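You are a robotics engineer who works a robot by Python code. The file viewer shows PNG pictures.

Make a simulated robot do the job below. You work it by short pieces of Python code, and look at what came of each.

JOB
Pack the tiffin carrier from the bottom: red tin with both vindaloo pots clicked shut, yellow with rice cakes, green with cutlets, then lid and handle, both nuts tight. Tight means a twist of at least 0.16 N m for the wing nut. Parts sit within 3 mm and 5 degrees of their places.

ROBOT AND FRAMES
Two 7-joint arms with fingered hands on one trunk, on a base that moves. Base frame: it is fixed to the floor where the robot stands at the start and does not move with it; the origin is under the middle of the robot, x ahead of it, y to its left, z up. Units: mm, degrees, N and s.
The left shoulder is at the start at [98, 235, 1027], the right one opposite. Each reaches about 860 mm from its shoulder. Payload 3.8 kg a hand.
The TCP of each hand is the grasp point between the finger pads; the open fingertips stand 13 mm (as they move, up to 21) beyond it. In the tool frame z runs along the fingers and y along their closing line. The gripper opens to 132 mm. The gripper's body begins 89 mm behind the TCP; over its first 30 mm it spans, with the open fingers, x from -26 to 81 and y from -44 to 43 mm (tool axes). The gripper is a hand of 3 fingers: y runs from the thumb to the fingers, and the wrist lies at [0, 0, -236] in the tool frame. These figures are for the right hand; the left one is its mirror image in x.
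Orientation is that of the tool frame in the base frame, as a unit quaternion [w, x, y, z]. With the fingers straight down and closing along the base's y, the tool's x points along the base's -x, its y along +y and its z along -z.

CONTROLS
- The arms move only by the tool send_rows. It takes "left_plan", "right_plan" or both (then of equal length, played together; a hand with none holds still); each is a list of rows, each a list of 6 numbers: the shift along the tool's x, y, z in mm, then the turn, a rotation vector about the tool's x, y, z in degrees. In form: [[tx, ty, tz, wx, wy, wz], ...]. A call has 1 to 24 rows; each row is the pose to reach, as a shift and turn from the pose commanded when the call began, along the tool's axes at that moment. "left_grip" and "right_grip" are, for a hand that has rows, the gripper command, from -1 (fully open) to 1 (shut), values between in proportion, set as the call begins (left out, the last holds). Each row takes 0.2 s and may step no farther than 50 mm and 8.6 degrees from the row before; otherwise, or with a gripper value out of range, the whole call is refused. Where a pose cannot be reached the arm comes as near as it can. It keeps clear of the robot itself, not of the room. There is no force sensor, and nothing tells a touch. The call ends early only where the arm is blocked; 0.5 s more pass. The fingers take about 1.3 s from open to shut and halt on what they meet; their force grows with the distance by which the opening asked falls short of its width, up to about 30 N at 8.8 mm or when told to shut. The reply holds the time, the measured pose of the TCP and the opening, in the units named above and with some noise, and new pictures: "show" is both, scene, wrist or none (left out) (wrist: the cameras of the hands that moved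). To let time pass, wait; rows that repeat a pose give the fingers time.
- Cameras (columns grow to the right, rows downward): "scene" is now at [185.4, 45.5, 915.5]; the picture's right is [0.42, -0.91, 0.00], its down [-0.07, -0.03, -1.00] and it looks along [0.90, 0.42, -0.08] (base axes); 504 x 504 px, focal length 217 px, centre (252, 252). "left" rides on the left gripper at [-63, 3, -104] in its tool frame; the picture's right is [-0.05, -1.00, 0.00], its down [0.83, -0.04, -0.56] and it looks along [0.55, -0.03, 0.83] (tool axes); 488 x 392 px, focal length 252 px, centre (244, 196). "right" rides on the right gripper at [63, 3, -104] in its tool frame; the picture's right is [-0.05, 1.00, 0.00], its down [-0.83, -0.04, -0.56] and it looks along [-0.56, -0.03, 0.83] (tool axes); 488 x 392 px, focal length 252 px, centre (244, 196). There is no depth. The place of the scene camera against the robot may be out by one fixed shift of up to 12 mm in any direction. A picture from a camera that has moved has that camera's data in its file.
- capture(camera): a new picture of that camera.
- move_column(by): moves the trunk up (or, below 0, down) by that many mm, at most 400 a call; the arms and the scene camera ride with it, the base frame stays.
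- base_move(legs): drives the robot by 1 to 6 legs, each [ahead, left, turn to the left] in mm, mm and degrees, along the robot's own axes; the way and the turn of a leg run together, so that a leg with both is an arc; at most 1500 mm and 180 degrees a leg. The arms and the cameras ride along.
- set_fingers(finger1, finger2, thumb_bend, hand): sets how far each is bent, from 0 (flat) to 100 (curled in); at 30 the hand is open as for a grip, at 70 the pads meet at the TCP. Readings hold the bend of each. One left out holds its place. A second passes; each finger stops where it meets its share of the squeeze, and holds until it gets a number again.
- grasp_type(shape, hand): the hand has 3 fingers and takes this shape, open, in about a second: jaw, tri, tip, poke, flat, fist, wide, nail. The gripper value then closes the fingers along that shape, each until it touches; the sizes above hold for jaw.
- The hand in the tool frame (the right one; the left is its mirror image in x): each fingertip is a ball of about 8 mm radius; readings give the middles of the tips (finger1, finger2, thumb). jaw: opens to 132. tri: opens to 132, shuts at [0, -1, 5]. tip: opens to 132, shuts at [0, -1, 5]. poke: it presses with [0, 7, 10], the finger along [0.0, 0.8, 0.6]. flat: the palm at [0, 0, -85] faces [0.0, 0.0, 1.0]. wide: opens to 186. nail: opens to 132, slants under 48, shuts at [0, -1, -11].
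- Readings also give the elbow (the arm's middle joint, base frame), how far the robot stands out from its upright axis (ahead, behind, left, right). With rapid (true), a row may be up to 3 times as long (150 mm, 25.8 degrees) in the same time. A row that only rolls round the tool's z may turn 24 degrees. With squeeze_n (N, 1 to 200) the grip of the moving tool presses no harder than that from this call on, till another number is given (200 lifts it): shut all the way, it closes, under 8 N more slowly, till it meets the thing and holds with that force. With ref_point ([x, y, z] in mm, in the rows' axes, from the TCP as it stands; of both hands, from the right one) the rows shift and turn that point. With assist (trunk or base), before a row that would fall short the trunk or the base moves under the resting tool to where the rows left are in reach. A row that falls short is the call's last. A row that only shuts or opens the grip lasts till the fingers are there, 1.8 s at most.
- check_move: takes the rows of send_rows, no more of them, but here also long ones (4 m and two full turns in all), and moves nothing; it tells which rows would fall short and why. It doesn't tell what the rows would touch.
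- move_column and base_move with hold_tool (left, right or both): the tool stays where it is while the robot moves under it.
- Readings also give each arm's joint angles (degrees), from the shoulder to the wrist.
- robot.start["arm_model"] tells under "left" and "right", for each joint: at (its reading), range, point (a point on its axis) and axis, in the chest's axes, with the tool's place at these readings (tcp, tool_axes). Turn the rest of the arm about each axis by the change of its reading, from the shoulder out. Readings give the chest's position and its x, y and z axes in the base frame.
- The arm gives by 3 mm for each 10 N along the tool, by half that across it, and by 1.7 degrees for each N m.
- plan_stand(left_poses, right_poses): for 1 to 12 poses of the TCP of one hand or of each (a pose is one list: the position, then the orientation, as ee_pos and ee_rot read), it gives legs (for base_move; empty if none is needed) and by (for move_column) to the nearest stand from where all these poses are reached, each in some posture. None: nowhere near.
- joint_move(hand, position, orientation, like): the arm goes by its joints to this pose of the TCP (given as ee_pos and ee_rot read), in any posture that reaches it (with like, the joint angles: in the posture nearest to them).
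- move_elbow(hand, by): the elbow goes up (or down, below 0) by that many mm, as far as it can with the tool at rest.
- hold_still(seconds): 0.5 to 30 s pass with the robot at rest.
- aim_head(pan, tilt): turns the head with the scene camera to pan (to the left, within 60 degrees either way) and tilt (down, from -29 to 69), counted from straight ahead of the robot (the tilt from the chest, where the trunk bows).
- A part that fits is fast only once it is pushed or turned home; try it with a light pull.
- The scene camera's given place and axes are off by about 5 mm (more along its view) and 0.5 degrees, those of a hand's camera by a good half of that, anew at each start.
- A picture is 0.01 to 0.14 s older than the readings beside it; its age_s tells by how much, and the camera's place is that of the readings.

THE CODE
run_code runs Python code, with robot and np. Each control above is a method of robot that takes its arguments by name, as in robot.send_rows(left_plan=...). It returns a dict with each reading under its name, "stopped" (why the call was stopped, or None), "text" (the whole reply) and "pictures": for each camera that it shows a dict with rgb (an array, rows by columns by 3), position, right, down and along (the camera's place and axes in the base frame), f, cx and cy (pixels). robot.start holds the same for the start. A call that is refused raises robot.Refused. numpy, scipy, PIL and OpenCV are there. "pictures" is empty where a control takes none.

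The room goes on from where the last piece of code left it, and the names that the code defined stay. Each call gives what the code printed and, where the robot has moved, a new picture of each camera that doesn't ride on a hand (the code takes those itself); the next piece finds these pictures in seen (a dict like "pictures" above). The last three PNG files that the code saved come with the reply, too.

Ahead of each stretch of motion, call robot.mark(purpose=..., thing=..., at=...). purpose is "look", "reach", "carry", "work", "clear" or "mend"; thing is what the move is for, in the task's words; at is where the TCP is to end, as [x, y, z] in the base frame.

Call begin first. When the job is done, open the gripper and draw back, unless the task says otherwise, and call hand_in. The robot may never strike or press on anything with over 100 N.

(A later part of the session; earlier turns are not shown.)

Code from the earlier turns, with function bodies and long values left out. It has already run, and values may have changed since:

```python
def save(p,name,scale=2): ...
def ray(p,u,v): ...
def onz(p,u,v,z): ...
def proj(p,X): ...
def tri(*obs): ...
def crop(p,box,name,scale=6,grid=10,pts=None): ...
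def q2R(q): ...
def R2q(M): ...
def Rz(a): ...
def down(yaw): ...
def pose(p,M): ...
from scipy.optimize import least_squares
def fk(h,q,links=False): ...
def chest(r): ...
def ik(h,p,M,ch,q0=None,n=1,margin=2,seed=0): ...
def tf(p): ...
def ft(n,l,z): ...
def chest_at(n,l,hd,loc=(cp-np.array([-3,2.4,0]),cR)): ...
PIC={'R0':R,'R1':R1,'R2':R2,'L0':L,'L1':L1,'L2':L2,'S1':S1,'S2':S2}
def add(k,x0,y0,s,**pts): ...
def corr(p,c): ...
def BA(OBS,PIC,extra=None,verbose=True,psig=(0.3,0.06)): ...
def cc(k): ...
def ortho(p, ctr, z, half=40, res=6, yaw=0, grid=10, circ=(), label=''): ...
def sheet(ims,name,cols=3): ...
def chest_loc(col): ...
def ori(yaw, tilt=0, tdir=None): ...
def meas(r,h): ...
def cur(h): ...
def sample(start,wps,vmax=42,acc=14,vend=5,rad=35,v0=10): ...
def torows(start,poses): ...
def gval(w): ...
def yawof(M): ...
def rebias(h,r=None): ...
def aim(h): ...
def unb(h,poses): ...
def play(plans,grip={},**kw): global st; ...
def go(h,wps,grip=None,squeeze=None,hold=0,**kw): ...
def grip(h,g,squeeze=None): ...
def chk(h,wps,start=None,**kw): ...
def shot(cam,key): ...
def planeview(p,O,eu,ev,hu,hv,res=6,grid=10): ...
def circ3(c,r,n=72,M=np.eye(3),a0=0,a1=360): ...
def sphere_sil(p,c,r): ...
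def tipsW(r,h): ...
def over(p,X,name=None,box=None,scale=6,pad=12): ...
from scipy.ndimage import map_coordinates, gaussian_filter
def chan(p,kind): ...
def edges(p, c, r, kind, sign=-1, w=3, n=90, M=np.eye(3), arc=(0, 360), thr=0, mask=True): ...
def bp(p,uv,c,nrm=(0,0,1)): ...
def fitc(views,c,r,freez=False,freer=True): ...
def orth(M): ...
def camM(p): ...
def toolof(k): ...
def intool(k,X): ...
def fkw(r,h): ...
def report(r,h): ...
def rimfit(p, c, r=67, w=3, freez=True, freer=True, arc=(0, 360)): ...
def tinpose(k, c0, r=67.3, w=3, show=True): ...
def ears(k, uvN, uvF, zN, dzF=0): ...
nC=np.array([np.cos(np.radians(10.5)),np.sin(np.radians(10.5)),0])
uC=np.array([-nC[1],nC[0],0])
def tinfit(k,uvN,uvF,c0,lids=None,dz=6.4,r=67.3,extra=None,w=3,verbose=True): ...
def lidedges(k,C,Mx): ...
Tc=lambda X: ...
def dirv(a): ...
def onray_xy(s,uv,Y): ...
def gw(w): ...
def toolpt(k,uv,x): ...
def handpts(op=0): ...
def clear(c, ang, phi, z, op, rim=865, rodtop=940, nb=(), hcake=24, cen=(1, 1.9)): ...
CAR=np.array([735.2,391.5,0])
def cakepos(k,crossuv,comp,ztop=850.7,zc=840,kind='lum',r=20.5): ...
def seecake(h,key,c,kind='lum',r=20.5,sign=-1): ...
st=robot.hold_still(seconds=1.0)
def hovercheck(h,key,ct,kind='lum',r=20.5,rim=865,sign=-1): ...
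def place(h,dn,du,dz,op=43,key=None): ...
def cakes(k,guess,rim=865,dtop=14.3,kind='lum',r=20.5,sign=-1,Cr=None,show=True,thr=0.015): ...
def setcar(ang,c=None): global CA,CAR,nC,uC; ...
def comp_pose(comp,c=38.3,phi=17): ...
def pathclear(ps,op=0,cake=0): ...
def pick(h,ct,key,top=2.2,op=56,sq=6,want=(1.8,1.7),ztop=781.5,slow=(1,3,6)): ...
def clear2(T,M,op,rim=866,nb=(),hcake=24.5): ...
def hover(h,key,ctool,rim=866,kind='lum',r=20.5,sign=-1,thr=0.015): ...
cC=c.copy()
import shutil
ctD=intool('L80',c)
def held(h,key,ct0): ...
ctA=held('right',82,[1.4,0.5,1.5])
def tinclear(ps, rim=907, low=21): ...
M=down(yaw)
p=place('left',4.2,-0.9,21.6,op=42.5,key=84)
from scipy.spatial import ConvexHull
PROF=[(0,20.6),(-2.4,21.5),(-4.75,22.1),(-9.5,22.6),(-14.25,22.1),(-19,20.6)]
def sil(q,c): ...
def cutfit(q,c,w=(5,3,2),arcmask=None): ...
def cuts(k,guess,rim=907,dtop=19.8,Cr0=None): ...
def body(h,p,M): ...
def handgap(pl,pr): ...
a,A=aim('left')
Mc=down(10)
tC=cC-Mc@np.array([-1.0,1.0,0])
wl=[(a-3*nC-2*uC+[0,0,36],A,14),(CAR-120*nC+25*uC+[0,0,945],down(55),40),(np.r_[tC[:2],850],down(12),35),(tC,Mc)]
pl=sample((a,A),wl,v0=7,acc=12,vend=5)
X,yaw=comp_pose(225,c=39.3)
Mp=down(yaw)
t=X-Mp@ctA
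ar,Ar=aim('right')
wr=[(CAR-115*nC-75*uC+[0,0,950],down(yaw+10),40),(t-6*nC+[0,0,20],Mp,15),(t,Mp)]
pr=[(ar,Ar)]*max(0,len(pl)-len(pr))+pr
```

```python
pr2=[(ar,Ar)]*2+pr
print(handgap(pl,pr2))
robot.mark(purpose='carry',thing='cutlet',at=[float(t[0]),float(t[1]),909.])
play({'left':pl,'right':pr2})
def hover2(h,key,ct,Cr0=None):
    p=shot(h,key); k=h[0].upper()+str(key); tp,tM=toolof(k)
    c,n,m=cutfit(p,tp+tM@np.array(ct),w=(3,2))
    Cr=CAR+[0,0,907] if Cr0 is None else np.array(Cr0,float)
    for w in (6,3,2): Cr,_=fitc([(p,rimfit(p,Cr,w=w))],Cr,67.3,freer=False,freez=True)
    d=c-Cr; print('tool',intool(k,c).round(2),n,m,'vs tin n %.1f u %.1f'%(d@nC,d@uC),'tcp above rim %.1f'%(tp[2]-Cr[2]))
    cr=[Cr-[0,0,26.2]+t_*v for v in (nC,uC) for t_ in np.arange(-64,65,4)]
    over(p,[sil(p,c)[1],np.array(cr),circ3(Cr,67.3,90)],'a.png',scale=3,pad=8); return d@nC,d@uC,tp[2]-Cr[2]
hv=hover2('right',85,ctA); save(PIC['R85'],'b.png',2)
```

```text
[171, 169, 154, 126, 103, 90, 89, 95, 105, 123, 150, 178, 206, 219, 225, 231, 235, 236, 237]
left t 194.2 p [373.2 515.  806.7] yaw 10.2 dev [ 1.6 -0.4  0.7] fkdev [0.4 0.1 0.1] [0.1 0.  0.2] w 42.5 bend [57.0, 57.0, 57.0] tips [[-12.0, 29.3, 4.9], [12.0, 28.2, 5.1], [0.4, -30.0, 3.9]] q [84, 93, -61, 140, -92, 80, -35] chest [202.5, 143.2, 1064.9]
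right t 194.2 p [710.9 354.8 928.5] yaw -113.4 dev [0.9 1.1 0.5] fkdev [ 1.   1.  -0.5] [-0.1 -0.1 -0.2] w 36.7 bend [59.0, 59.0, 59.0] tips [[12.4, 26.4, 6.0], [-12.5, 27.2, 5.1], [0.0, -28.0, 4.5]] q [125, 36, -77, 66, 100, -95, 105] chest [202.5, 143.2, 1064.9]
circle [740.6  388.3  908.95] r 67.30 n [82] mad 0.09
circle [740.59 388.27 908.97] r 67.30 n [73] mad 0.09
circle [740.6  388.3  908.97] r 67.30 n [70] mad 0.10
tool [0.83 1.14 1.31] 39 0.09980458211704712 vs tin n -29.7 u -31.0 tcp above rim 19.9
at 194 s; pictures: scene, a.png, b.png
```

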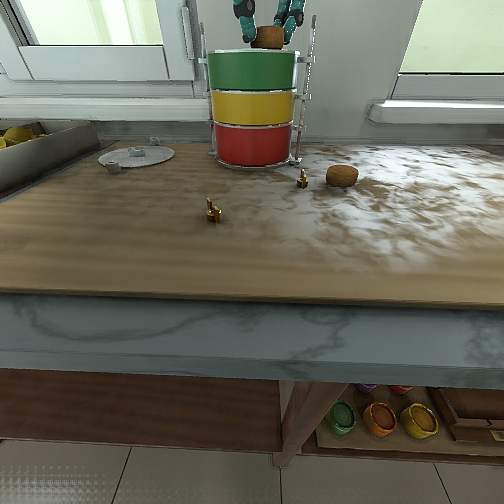

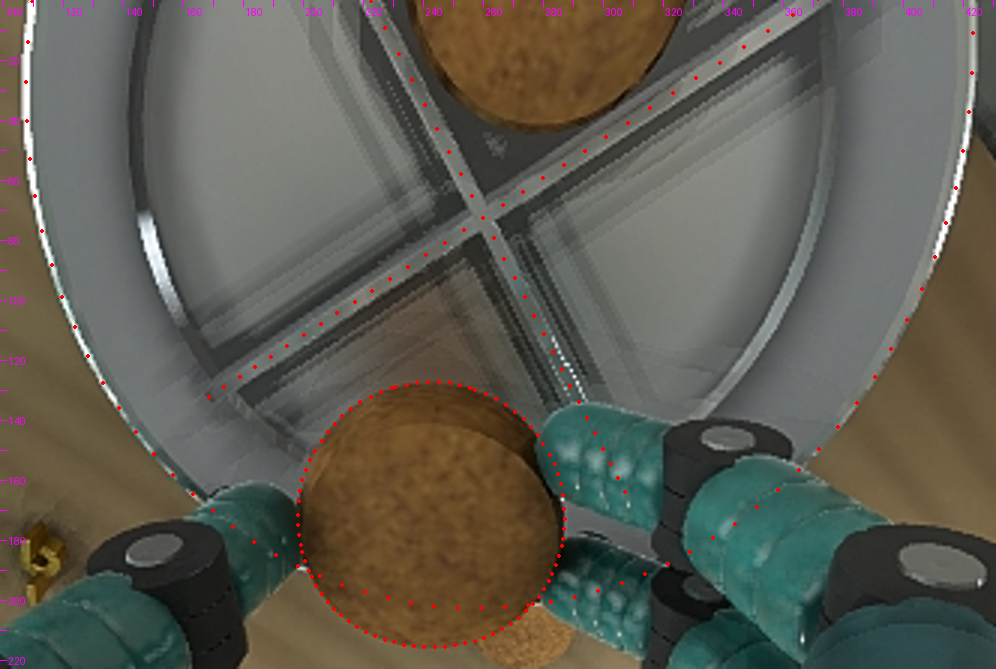

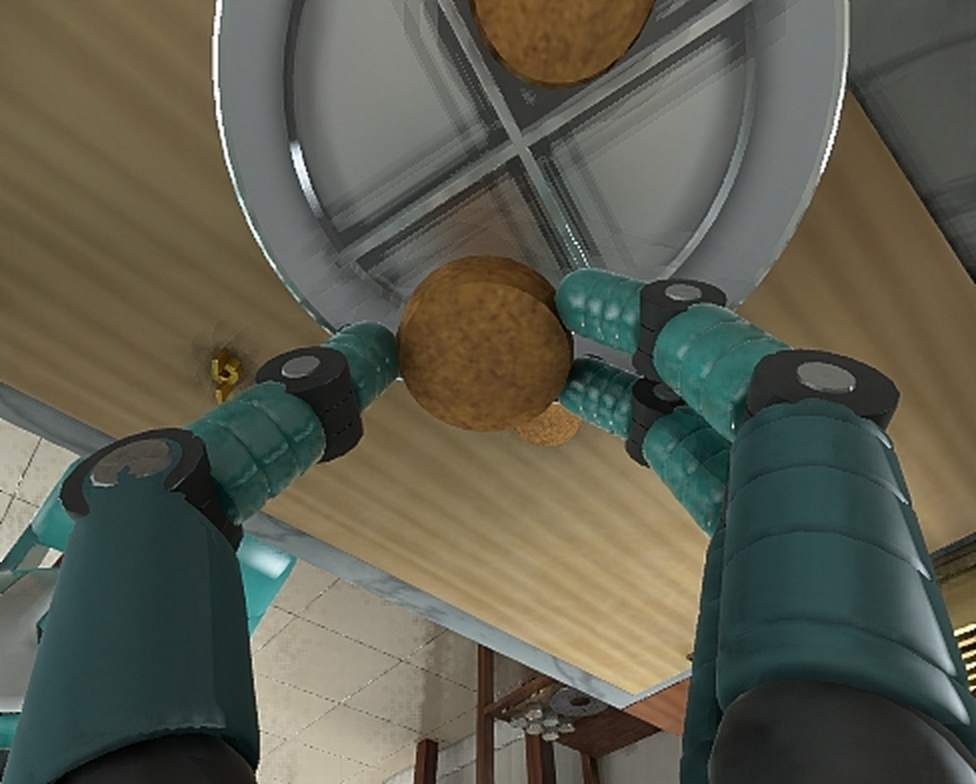

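```python
s=shot('scene',85); s0=cc('S70')
print([k for k in PIC if k[0]=='S'][-8:])
for ss in (s0,cc('S76'),s): print(ss['position'].round(1),ss['along'].round(4))
crop(s0,(195,100,315,175),'a.png',8); crop(s,(195,100,315,175),'b.png',8); crop(s,(195,0,325,70),'c.png',8)
print(toolof('R85')[0],st['right_ee_pos'],fkw(st,'right'))
```

```text
['S37', 'S38', 'S58', 'S70', 'S74', 'S75', 'S76', 'S85']
[343.1 203.9 884.4] [ 0.6955  0.3211 -0.6428]
[343.  203.9 884.4] [ 0.6955  0.3212 -0.6427]
[343.3 204.1 886.8] [ 0.6955  0.3211 -0.6428]
[712.22875304 354.64103399 928.90897683] [710.9, 354.8, 928.5] [710.96455534 354.75263776 927.49975904]
at 194 s; pictures: a.png, b.png, c.png
```

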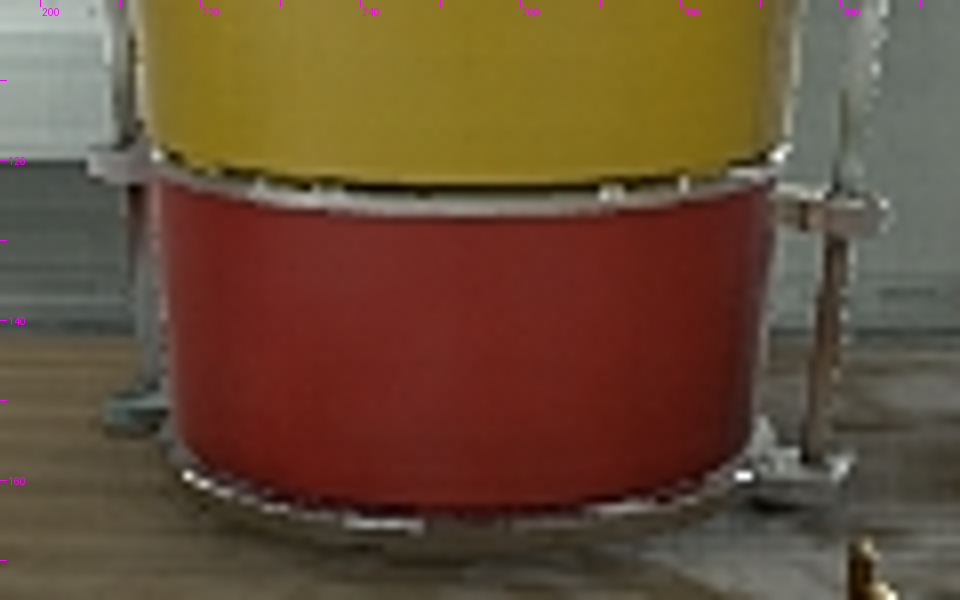

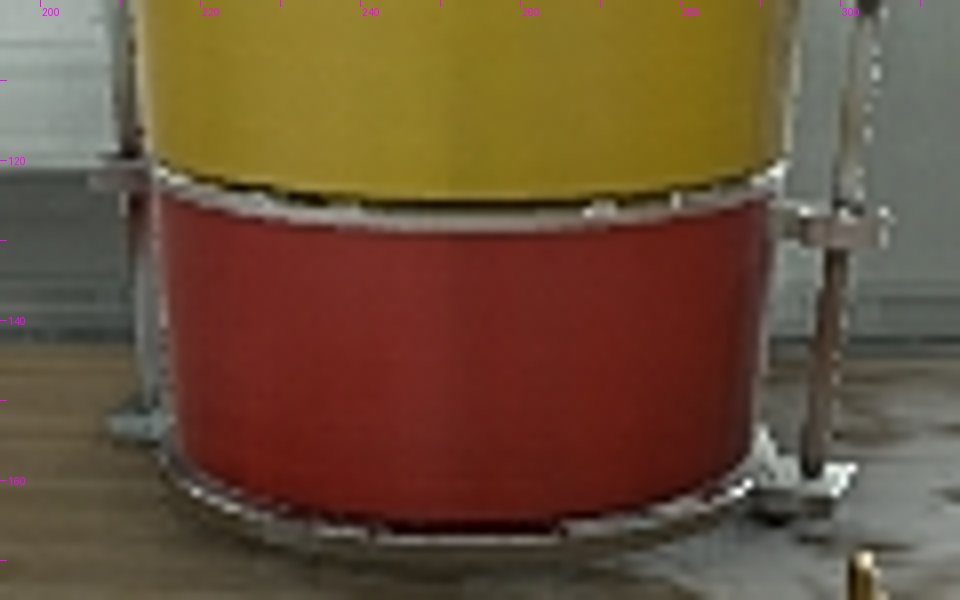

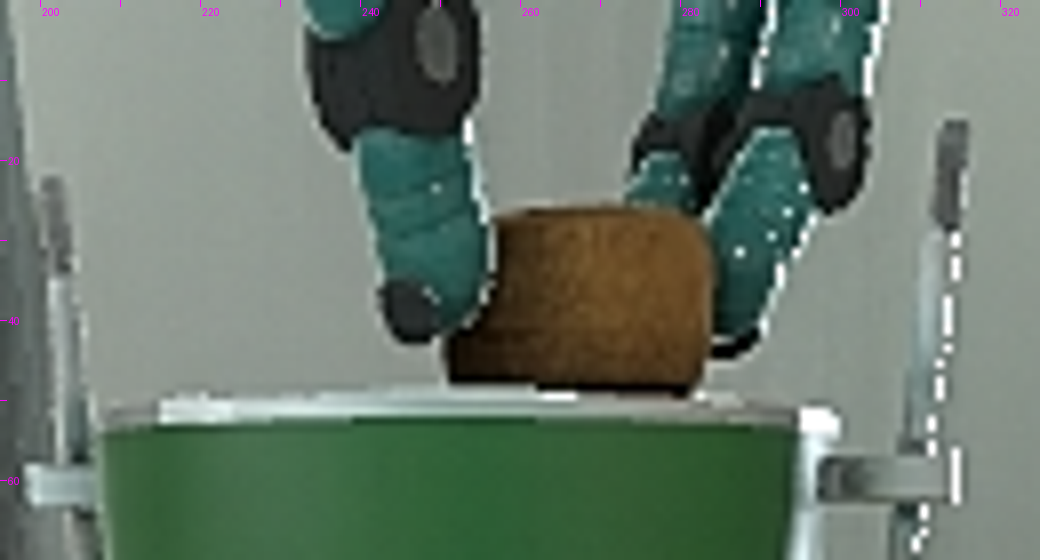

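```python
T0=CAR+[0,0,905]
tc=onray_xy(s,((207.3+299.8)/2,52.5),T0); 
cu=onray_xy(s,((250.3+284.2)/2,41.5),CAR-29*nC-29*uC+[0,0,917])
lat=dirv(np.degrees(np.arctan2(*(CAR-s['position'])[[1,0]]))-90)
print(tc.round(1),cu.round(1),(cu-tc)@lat,[(n_*nC+u_*uC)@lat for n_,u_ in ((-29.7,-31),(-27.8,-27.8))])
```

```text
[736.9 384.3 906.1] [710.6 352.6 915.1] 17.916403968295285 [np.float64(19.13507514147708), np.float64(16.76574605894216)]
at 194 s; pictures: none, as the robot has not moved
```

```python
p=place('right',1.6,2.4,19.2,op=42.5,key=86)
_=cuts('R86',[(-28,-28)],Cr0=[740,387.5,908.5]); save(p,'b.png',2)
```

```text
right t 195.2 p [712.3 356.2 908.3] yaw -113.4 dev [ 0.9 -0.1 -0.5] fkdev [ 0.8 -0.4 -1.5] [-0.2 -0.1 -0.2] w 36.7 bend [59.0, 59.0, 59.0] tips [[12.4, 26.4, 6.0], [-12.5, 27.2, 5.1], [1.2, -27.2, 4.4]] q [124, 36, -79, 66, 99, -92, 105] chest [202.7, 142.4, 1064.9]
right t 196.3 p [712.3 356.1 908.3] yaw -113.4 dev [ 0.9 -0.2 -0.5] fkdev [ 1.6 -0.9 -1.3] [-0.1 -0.2 -0.2] w 40.0 bend [57.0, 58.0, 58.0] tips [[11.7, 28.4, 4.7], [-12.0, 28.0, 4.9], [-0.6, -28.6, 4.2]] q [124, 36, -79, 66, 99, -92, 105] chest [202.8, 142.4, 1064.9]
circle [739.05 387.72 908.88] r 67.30 n [86] mad 0.09
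circle [739.06 387.73 908.86] r 67.30 n [91] mad 0.10
circle [739.07 387.75 908.87] r 67.30 n [88] mad 0.09
[(np.float64(-25.4), np.float64(-29.4), 51, np.float64(0.11))]
at 196 s; pictures: scene, a.png, b.png
```

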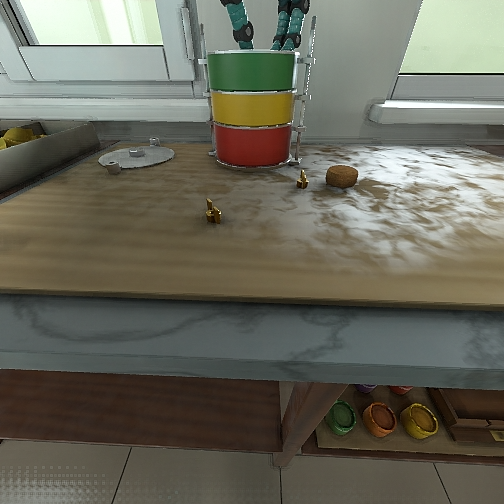

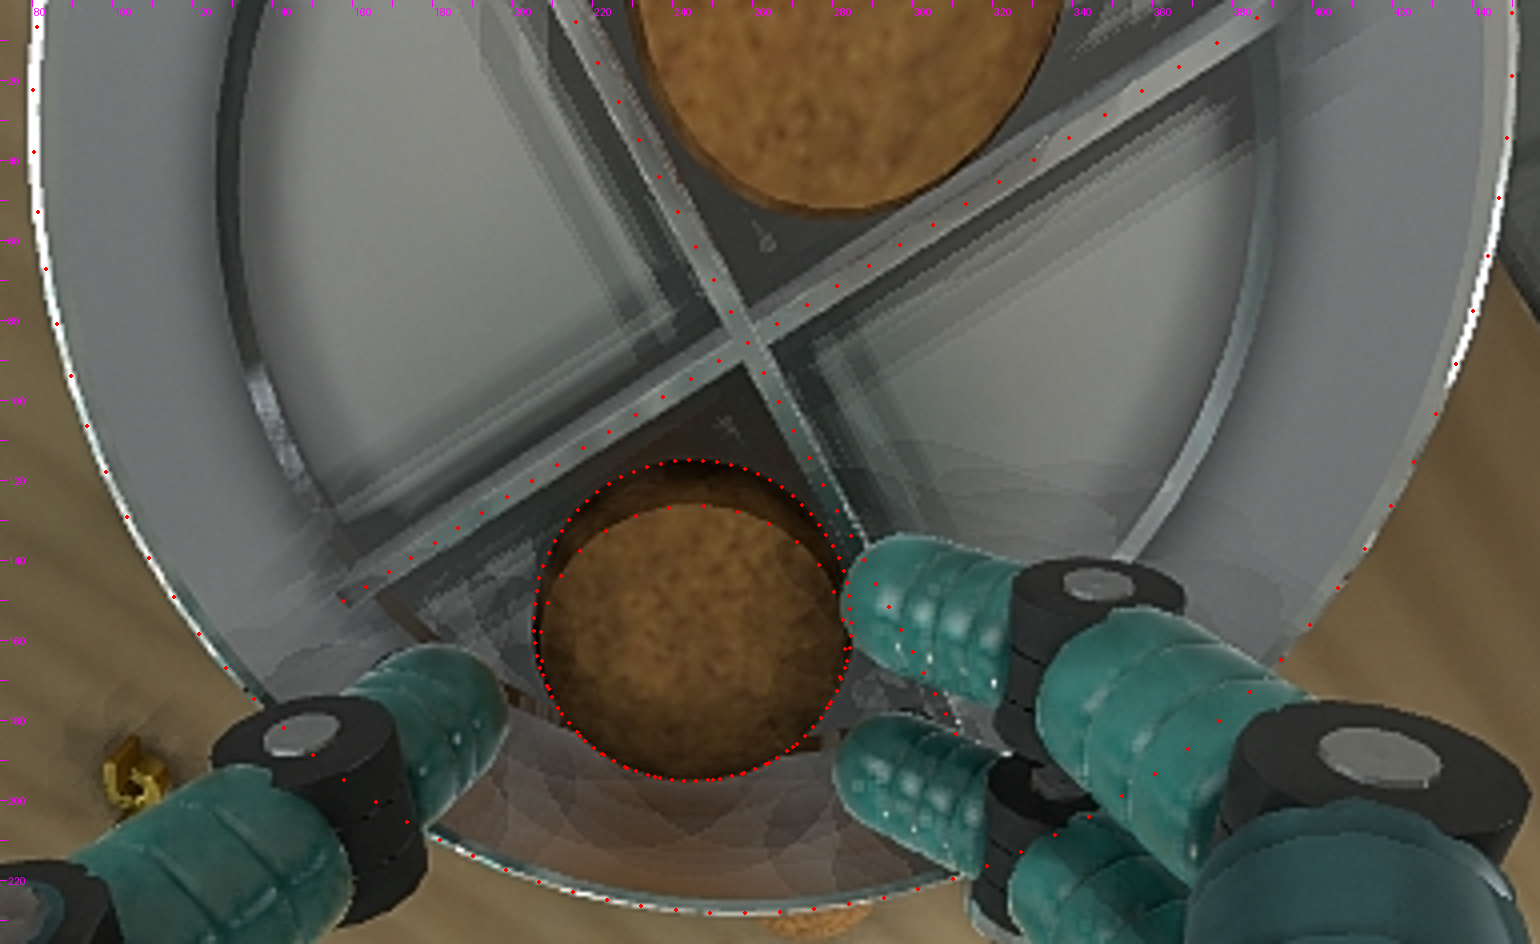

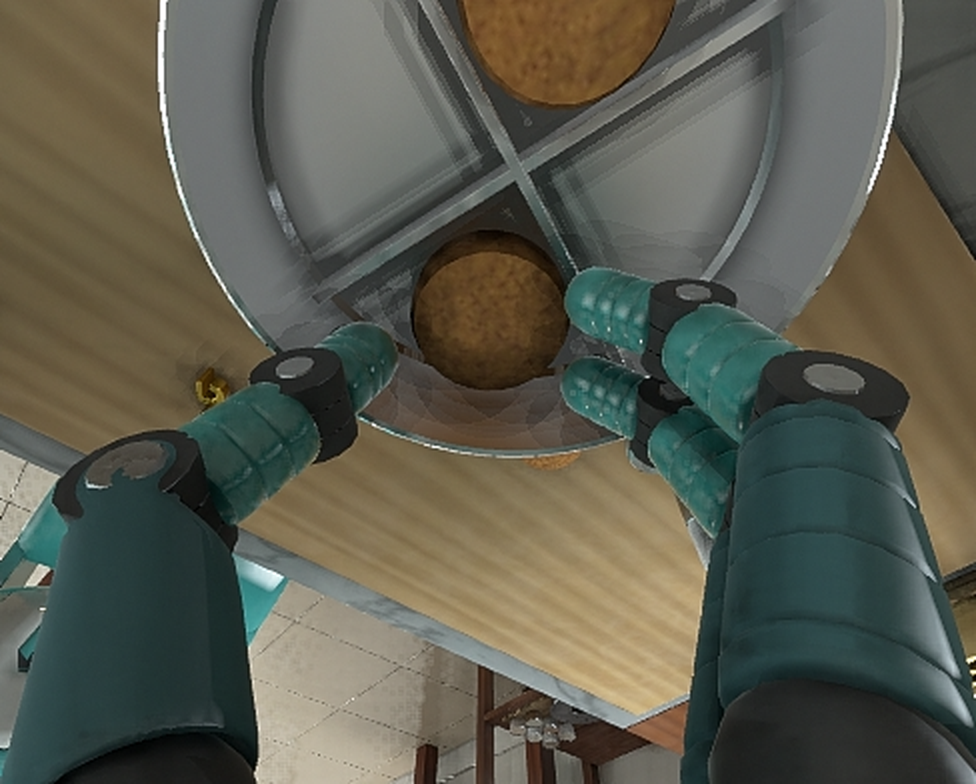

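```python
c,ct=seecake('left',87,cC,r=20.6)
robot.mark(purpose='reach',thing='cutlet',at=[float(c[0]),float(c[1]),778.])
pick('left',ct,88,top=2.0,op=57,sq=6,want=(-0.6,1.0),ztop=776.8)
ctC=held('left',89,[-1.5,0,1.5])
```

```text
circle [371.29 517.54 776.5 ] r 20.60 n [87] mad 0.26
circle [371.29 517.55 776.5 ] r 20.60 n [85] mad 0.19
tool [ 0.08  0.94 31.48] [371.5 516.5 808. ]
left t 198.2 p [370.2 514.6 776.6] yaw 10.2 dev [-0.7 -0.6  0.1] fkdev [-0.5 -0.8 -1.8] [0.1 0.  0.2] w 56.5 bend [53.0, 53.0, 53.0] tips [[-11.2, 35.2, 5.7], [12.0, 36.0, 5.7], [-0.6, -36.9, 3.6]] q [80, 91, -63, 139, -98, 77, -34] chest [202.9, 142.3, 1064.9]
z 776.1 err -2.7
left t 199.5 p [370.4 514.4 776.7] yaw 10.2 dev [-0.5 -0.8  0.2] fkdev [-0.4 -0.8 -1.8] [0.1 0.  0.2] w 36.8 bend [58.0, 59.0, 59.0] tips [[-12.5, 28.8, 4.9], [12.0, 25.1, 4.6], [0.1, -27.6, 3.7]] q [80, 91, -63, 139, -98, 77, -34] chest [203.0, 142.3, 1064.9]
circle [378.18 517.19 783.8 ] r 20.60 n [62] mad 0.24
circle [379.47 517.66 785.55] r 20.60 n [60] mad 0.32
[-9.33850663  0.42182241 -8.52430179]
at 200 s; pictures: scene, a.png
```

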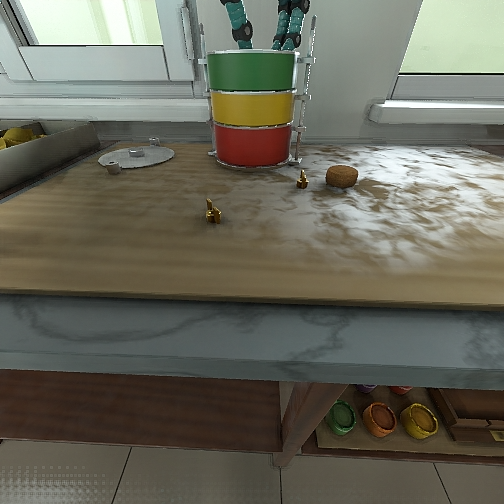

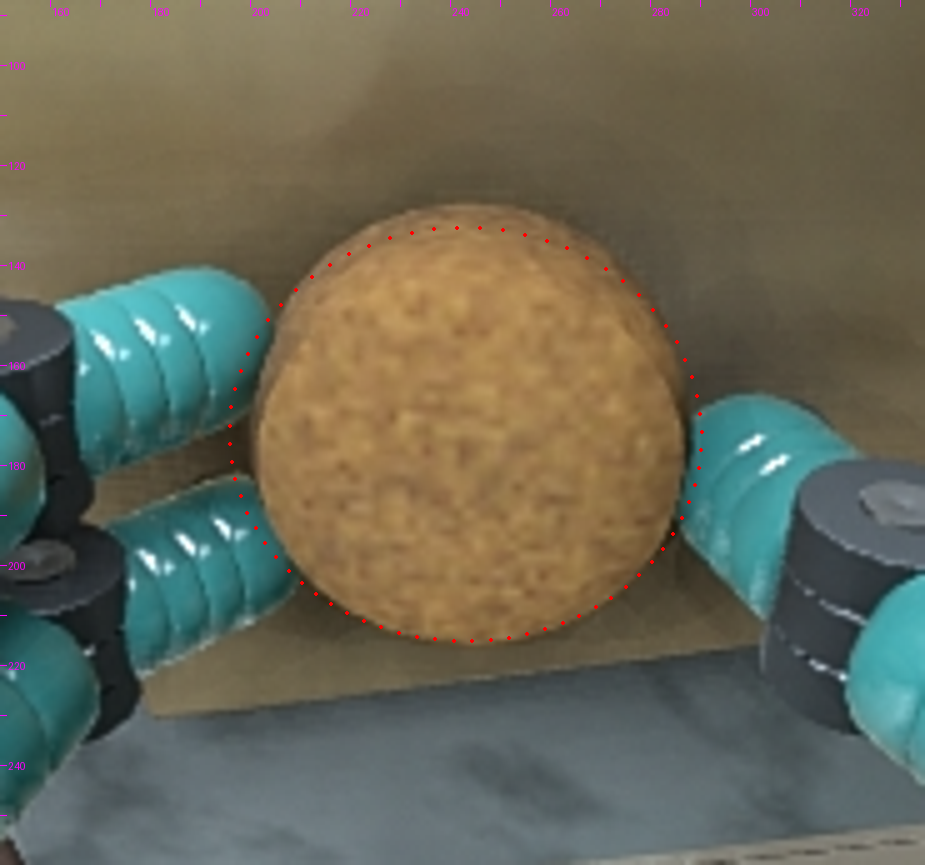

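```python
q=cc('L89'); tp,tM=toolof('L89'); c,n,m=cutfit(q,tp+tM@np.array([-2.5,-0.5,0.3])); ctC=intool('L89',c); print(ctC,n,m)
ar,Ar=aim('right'); cB=np.array([685.9,217.8,776.5]); Mb=down(-10); tB=cB-Mb@np.array([1.4,1.0,0]); tB[2]=806
wr=[(ar+2*nC+2*uC+[0,0,40],Ar,14),(CAR-100*nC-75*uC+[0,0,950],down(-88),30),(np.array([660.,225,900]),down(-45),35),(np.r_[tB[:2],835],down(-14),20),(tB,Mb)]
pr=sample((ar,Ar),wr,v0=7,acc=12,vend=5)
a,A=aim('left'); X,yaw=comp_pose(135,c=39.0); Mp=down(yaw); t=X-Mp@ctC; t[2]=928
wl=[(a+[0,0,45],A,25),(CAR-140*nC+60*uC+[0,0,948],down(yaw+8),40),(t-6*nC+[0,0,19],Mp,15),(t,Mp)]
pl=sample((a,A),wl,v0=7,acc=10,vmax=38,vend=4)
print(len(pl),len(pr),handgap(pl,pr)); print(pathclear([(ar,Ar)]+pr,3),tinclear(pr,low=18),pathclear(pl,0,2),tinclear(pl))
chk('left',wl); chk('right',wr)
```

```text
[-1.23060123 -0.46452606  0.29630622] 36 0.11297777276599572
18 19 [238, 238, 228, 195, 160, 115, 81, 55, 38, 34, 44, 62, 62, 61, 61, 63, 64, 65, 65]
10.5 23.9 8.5 13.5
16 rows; max err 0.0 end q [ 120.   33.  -65.   59.  -91.  101. -120.] min [  81.   33.  -65.   59.  -95.   78. -120.] max [121.  93. -58. 140. -83. 104. -35.]
left hand would fall short: row 12, 13, 14, 15, 16 (row 12: the arm would meet the other arm; short by 10.0 mm and 1.0 degrees; the last pose is in reach with the trunk moved by -100.0 mm; with assist the robot looks for a place from which the rows are in reach)
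left fingertips at the last pose, as now bent (base frame): [[737.0, 415.0, 923.0], [722.0, 433.0, 923.0], [684.0, 395.0, 924.0]]
18 rows; max err 0.0 end q [106.  59. -76. 102.  90. -84.  12.] min [106.  36. -78.  64.  90. -96.  12.] max [127.  60. -72. 105. 103. -84. 105.]
every row is in reach
right fingertips at the last pose, as now bent (base frame): [[680.0, 246.0, 801.0], [704.0, 241.0, 801.0], [682.0, 185.0, 802.0]]
at 200 s; pictures: scene
```

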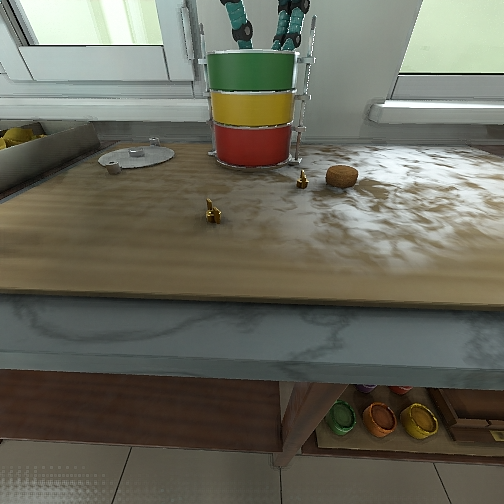

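```python
pl2=[(a,A)]*3+pl; print(handgap(pl2,pr))
robot.mark(purpose='carry',thing='cutlet',at=[float(t[0]),float(t[1]),909.])
play({'left':pl2,'right':pr})
hv=hover2('left',90,ctC); save(PIC['L90'],'b.png',2)
s=shot('scene',90); crop(s,(195,0,325,70),'c.png',8)
```

```text
[239, 242, 243, 237, 234, 217, 183, 151, 124, 105, 93, 86, 85, 91, 75, 66, 62, 61, 63, 64, 65]
left t 204.1 p [706.7 411.3 927.7] yaw -57.1 dev [-0.2  0.8 -0.3] fkdev [ 0.3  0.3 -0.1] [-0.1 -0.1  0.1] w 36.7 bend [58.0, 60.0, 59.0] tips [[-12.5, 28.8, 4.9], [12.0, 25.1, 4.6], [-0.2, -27.0, 3.8]] q [121, 34, -68, 59, -88, 100, -120] chest [203.9, 142.9, 1062.7]
right t 204.1 p [687.3 215.6 805.9] yaw -10.4 dev [ 0.2 -1.  -0.1] fkdev [-0.3 -0.2  0.3] [-0.4  0.3 -0.4] w 42.4 bend [57.0, 57.0, 57.0] tips [[11.7, 28.4, 4.7], [-12.2, 29.2, 4.3], [0.3, -29.3, 3.7]] q [106, 59, -76, 102, 90, -85, 12] chest [203.9, 142.9, 1062.7]
circle [736.9  385.48 908.25] r 67.30 n [78] mad 0.05
circle [736.85 385.53 908.23] r 67.30 n [79] mad 0.07
circle [736.83 385.56 908.21] r 67.30 n [79] mad 0.09
tool [-2.42  0.45  0.3 ] 37 0.14242139506376061 vs tin n -25.2 u 27.7 tcp above rim 22.4
at 204 s; pictures: scene, a.png, b.png, c.png
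```

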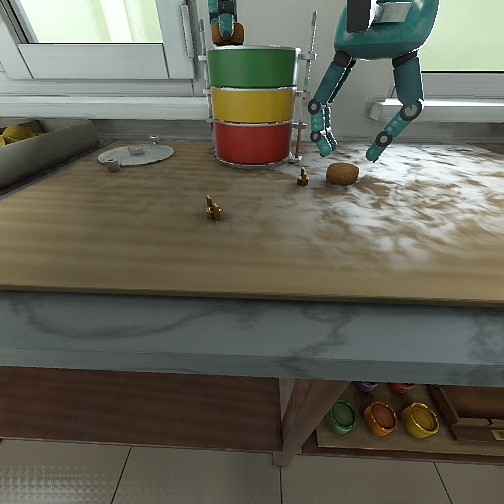

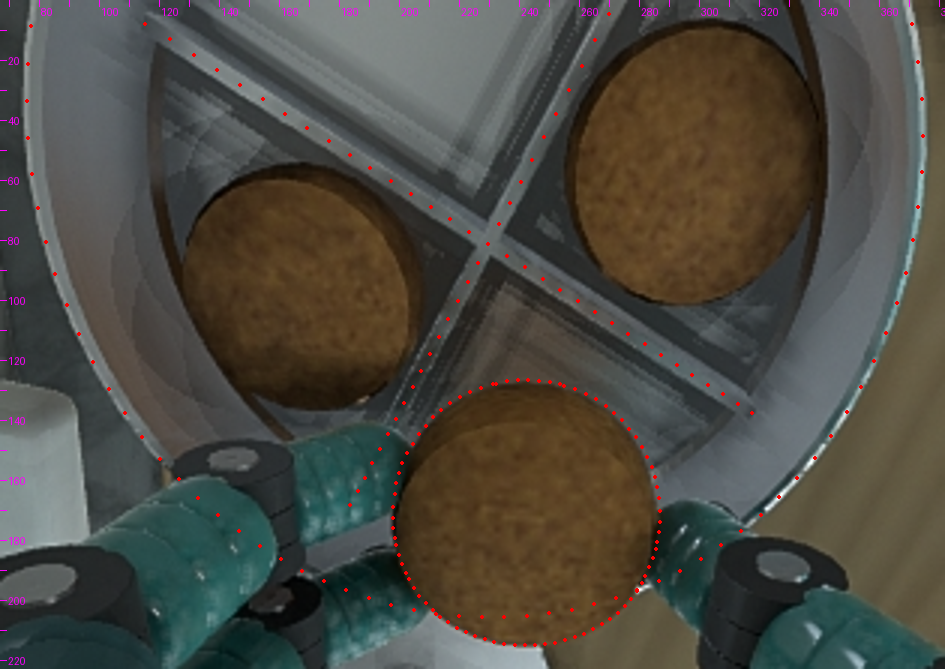

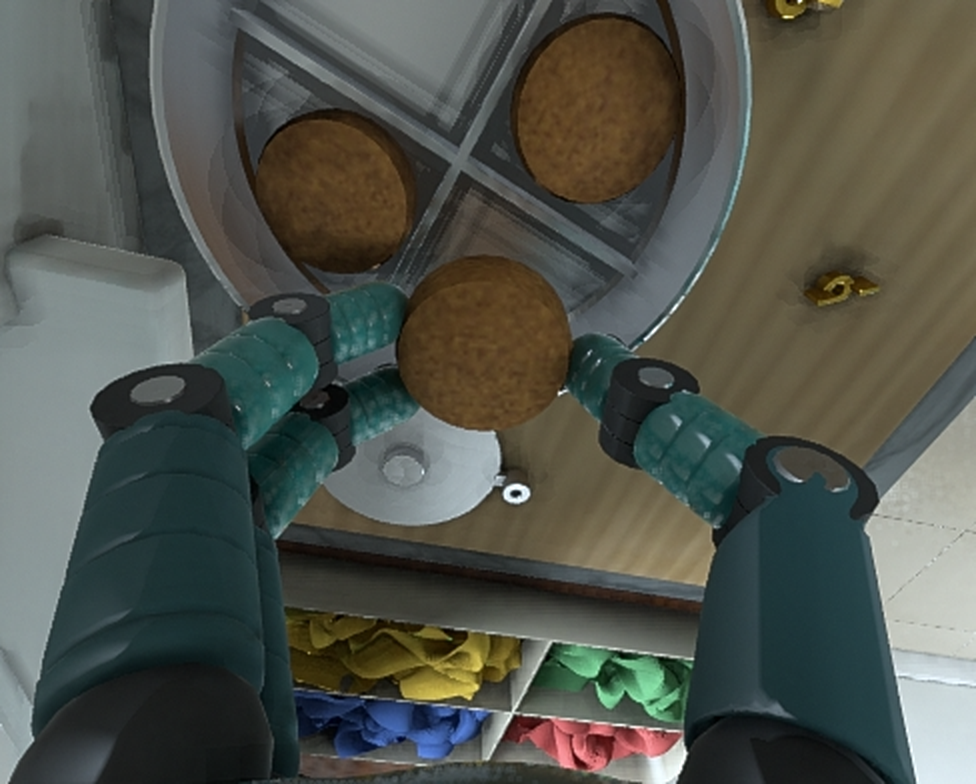

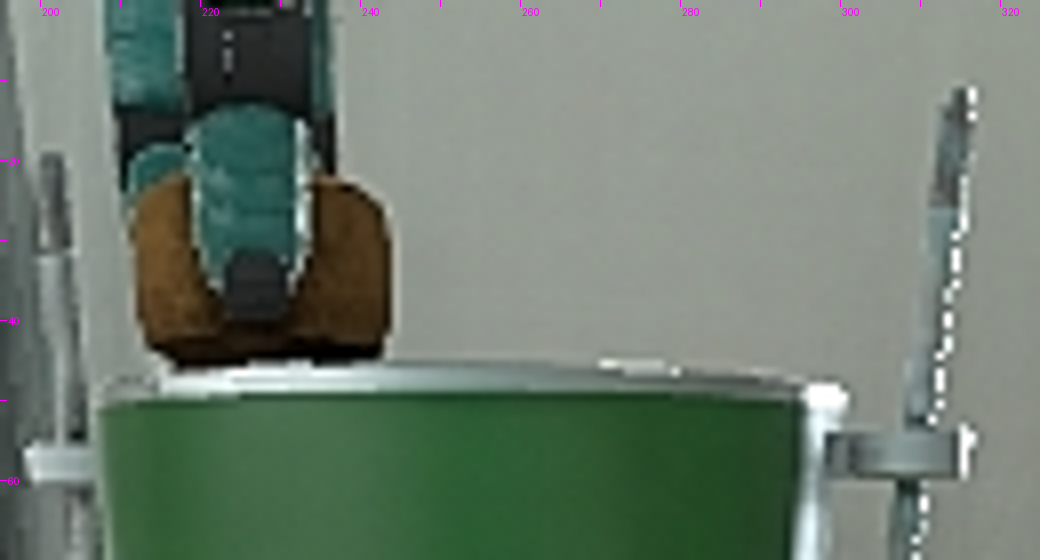

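```python
_=cuts('L90',[(25.5,25),(-26,-29)],Cr0=[736.8,385.5,908.2]); shutil.copy('a.png','c.png')
p=place('left',-2.4,0.0,19.8,op=42.5,key=91)
_=cuts('L91',[(25.5,25),(-26,-29),(-28,28)],Cr0=[736.8,385.5,908.2])
```

```text
circle [736.82 385.58 908.22] r 67.30 n [78] mad 0.06
circle [736.85 385.53 908.22] r 67.30 n [80] mad 0.08
circle [736.83 385.55 908.22] r 67.30 n [79] mad 0.09
[(np.float64(25.7), np.float64(26.3), 58, np.float64(0.21)), (np.float64(-25.8), np.float64(-28.6), 75, np.float64(0.19))]
left t 205.1 p [705.6 409.9 907.1] yaw -57.1 dev [ 1.1 -0.4 -1.1] fkdev [ 1.3 -1.1 -0.5] [-0.1 -0.1  0.1] w 36.9 bend [58.0, 60.0, 59.0] tips [[-12.5, 28.8, 4.9], [12.0, 25.1, 4.6], [0.3, -26.5, 3.9]] q [119, 34, -69, 61, -89, 98, -118] chest [204.0, 142.8, 1062.7]
left t 206.0 p [705.8 410.  906.6] yaw -57.1 dev [ 1.3 -0.3 -1.6] fkdev [ 1.4 -0.3 -1.1] [-0.1 -0.1  0.1] w 41.8 bend [56.0, 58.0, 58.0] tips [[-12.5, 32.0, 6.0], [12.4, 28.0, 5.2], [-0.8, -25.4, 2.8]] q [119, 34, -69, 61, -89, 98, -118] chest [204.1, 142.9, 1062.7]
circle [733.9  383.81 907.14] r 67.30 n [85] mad 0.07
circle [733.92 383.77 907.14] r 67.30 n [92] mad 0.08
circle [733.91 383.78 907.14] r 67.30 n [94] mad 0.09
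[(np.float64(25.7), np.float64(26.4), 46, np.float64(0.22)), (np.float64(-25.7), np.float64(-28.6), 77, np.float64(0.2)), (np.float64(-29.6), np.float64(25.1), 54, np.float64(0.2))]
at 206 s; pictures: scene, c.png, a.png
```

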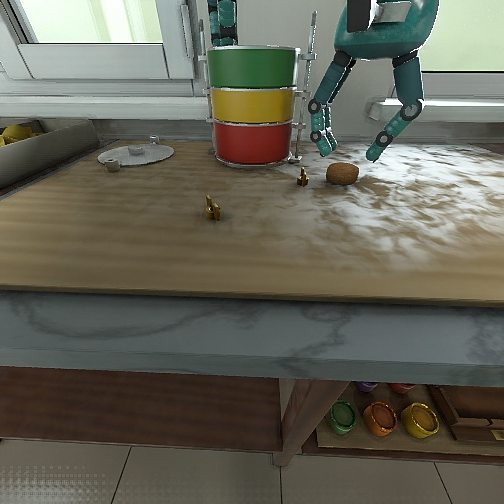

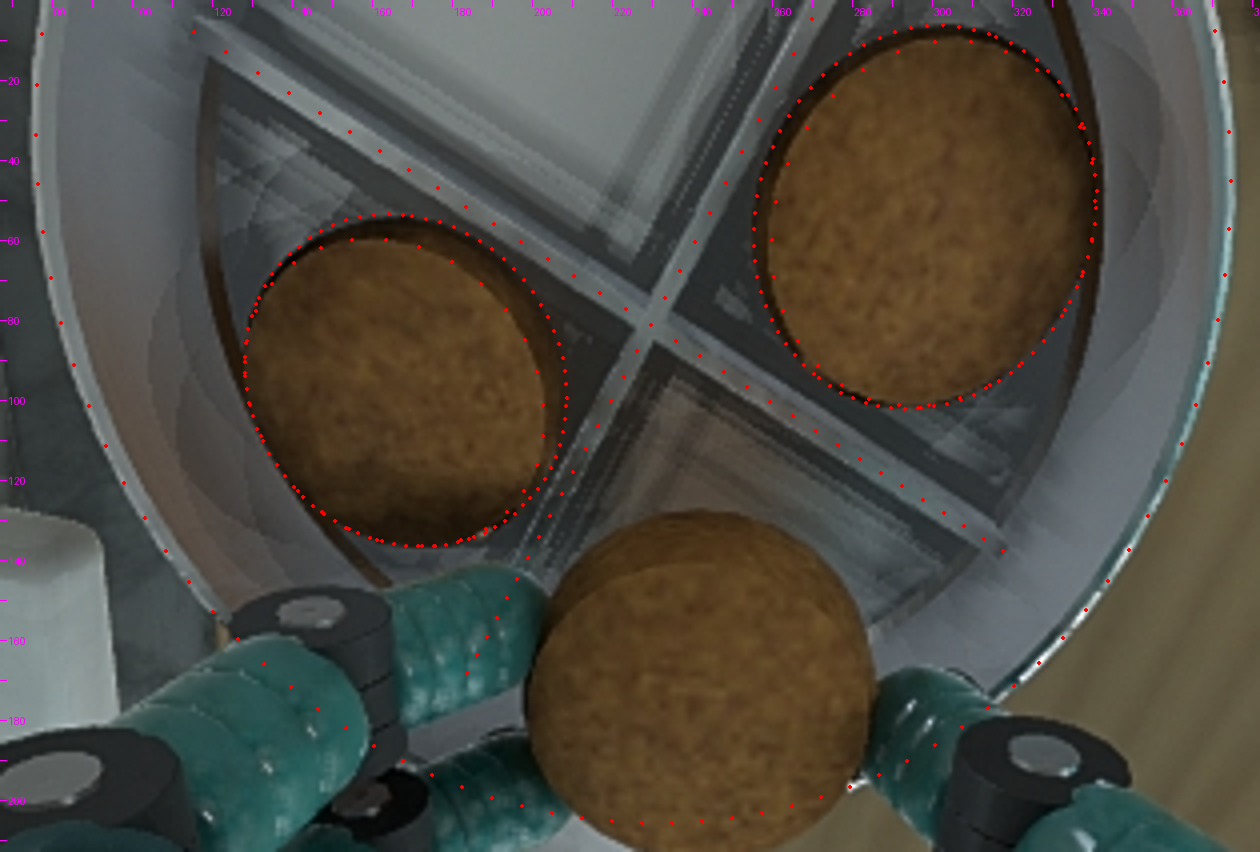

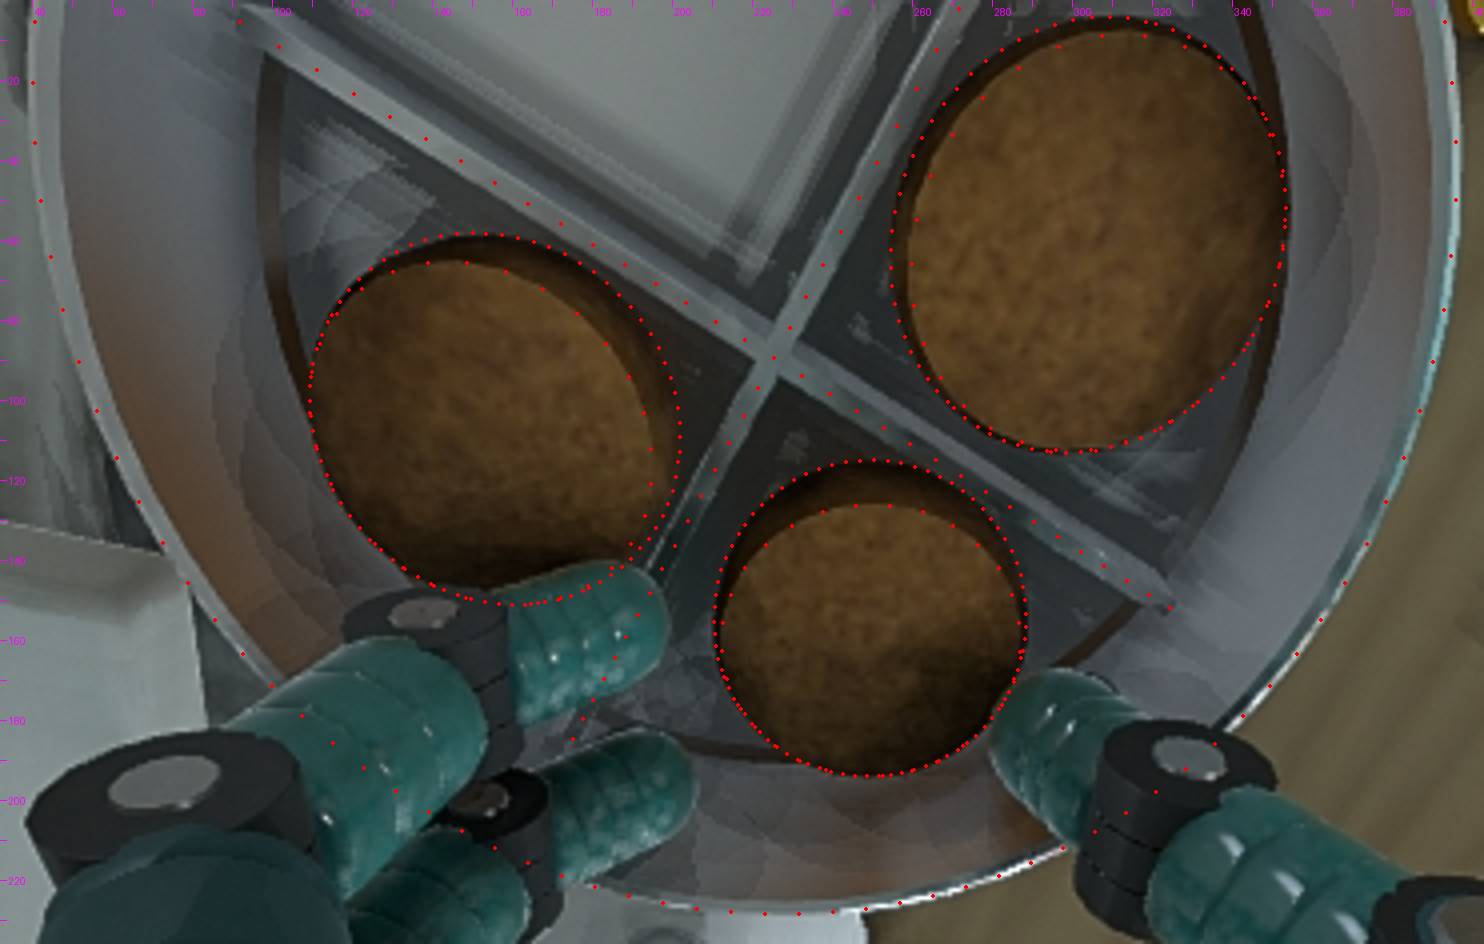

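```python
c,ct=seecake('right',92,cB,r=20.6); shutil.copy('a.png','b.png')
robot.mark(purpose='reach',thing='cutlet',at=[float(c[0]),float(c[1]),778.])
pick('right',ct,93,top=1.8,op=57,sq=6,want=(1.4,1.0),ztop=776.8)
q=shot('right',94); tp,tM=toolof('R94'); c,n,m=cutfit(q,tp+tM@np.array([1.2,1,1.3])); ctB=intool('R94',c); print(ctB,n,m); over(q,[sil(q,c)[1]],'a.png',scale=5,pad=45)
```

```text
circle [687.26 218.71 776.5 ] r 20.60 n [84] mad 0.22
circle [687.19 218.71 776.5 ] r 20.60 n [84] mad 0.26
tool [ 0.5   0.98 29.66] [687.6 217.9 806.2]
right t 208.2 p [688.9 215.4 777.3] yaw -10.4 dev [ 0.9 -1.  -0.8] fkdev [-0.1 -0.8 -0.2] [-0.4  0.3 -0.4] w 56.1 bend [53.0, 53.0, 53.0] tips [[11.7, 36.2, 4.7], [-11.9, 35.5, 4.4], [0.2, -36.7, 3.8]] q [105, 58, -78, 101, 88, -82, 12] chest [204.1, 142.9, 1062.9]
z 777.8 err -0.8
right t 209.7 p [686.9 216.6 777.7] yaw -10.4 dev [-1.1  0.2 -0.4] fkdev [-0.  -0.3 -0.4] [-0.4  0.3 -0.4] w 37.6 bend [59.0, 59.0, 59.0] tips [[12.1, 26.3, 5.4], [-12.3, 26.8, 4.7], [0.4, -27.8, 4.1]] q [105, 58, -78, 101, 88, -82, 12] chest [204.2, 142.9, 1062.9]
[0.34084376 0.58909546 1.30097403] 38 0.2633341824524442
at 210 s; pictures: scene, b.png, a.png
```

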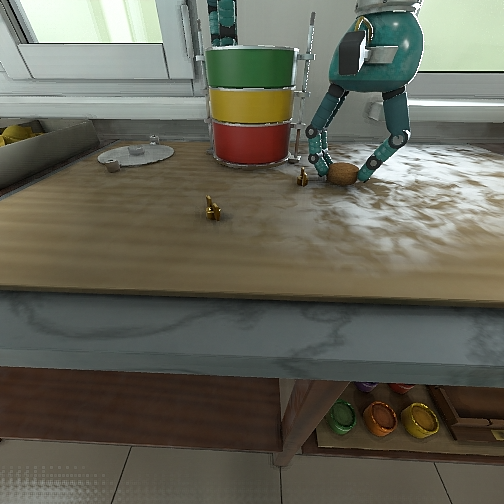

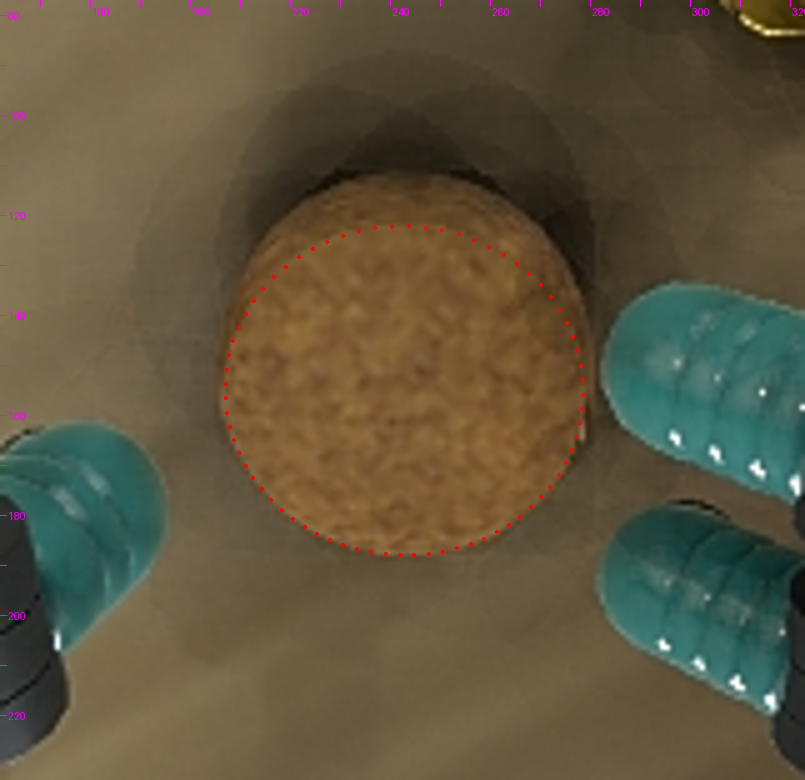

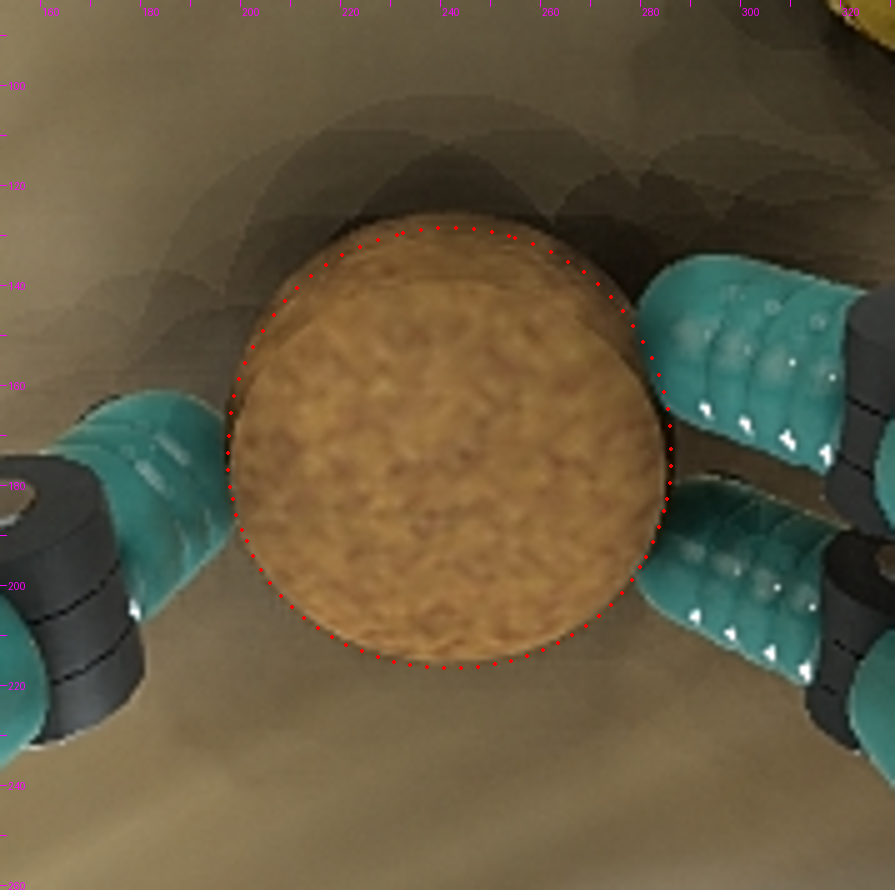

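```python
LC=np.array([650,589,765.])
ims=[]
for k in PIC:
    try:
        q=cc(k); uv=proj(q,LC); d=np.linalg.norm(q['position']-LC)
        if (LC-q['position'])@q['along']>0 and 15<uv[0]<q['rgb'].shape[1]-15 and 15<uv[1]<q['rgb'].shape[0]-15: print(k,uv.round(0),round(d),end=' | ')
    except Exception as e: pass
s=cc('S90'); crop(s,(92,128,182,180),'a.png',12)
q=cc('R77'); crop(q,(335,80,475,220),'b.png',7)
q=cc('R70'); crop(q,(170,215,295,290),'c.png',8)
```

```text
S1 [149. 323.] 749 | S2 [ 73. 198.] 554 | R3 [410. 151.] 579 | R4 [426. 162.] 537 | S4 [137. 153.] 507 | S5 [137. 154.] 507 | S6 [137. 154.] 507 | S7 [137. 154.] 507 | S8 [137. 154.] 507 | S9 [137. 155.] 507 | S10 [137. 155.] 507 | S11 [138. 155.] 508 | S12 [137. 155.] 508 | S0 [152. 285.] 726 | S28 [137. 153.] 507 | S29 [137. 153.] 507 | S30 [137. 153.] 507 | S31 [137. 153.] 507 | S36 [137. 153.] 507 | S37 [137. 153.] 507 | S38 [137. 153.] 507 | S58 [137. 153.] 507 | R63 [405. 198.] 330 | R64 [413. 211.] 322 | R68 [234. 290.] 390 | R69 [233. 307.] 382 | R70 [235. 258.] 437 | S70 [136. 151.] 507 | R74 [409. 162.] 382 | S74 [136. 151.] 507 | R75 [414. 170.] 372 | S75 [136. 151.] 507 | R76 [434. 184.] 346 | S76 [136. 151.] 507 | R77 [400. 158.] 397 | S85 [137. 153.] 507 | L90 [204. 231.] 367 | S90 [136. 151.] 507 | L91 [198. 242.] 351 |
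at 210 s; pictures: a.png, b.png, c.png
```

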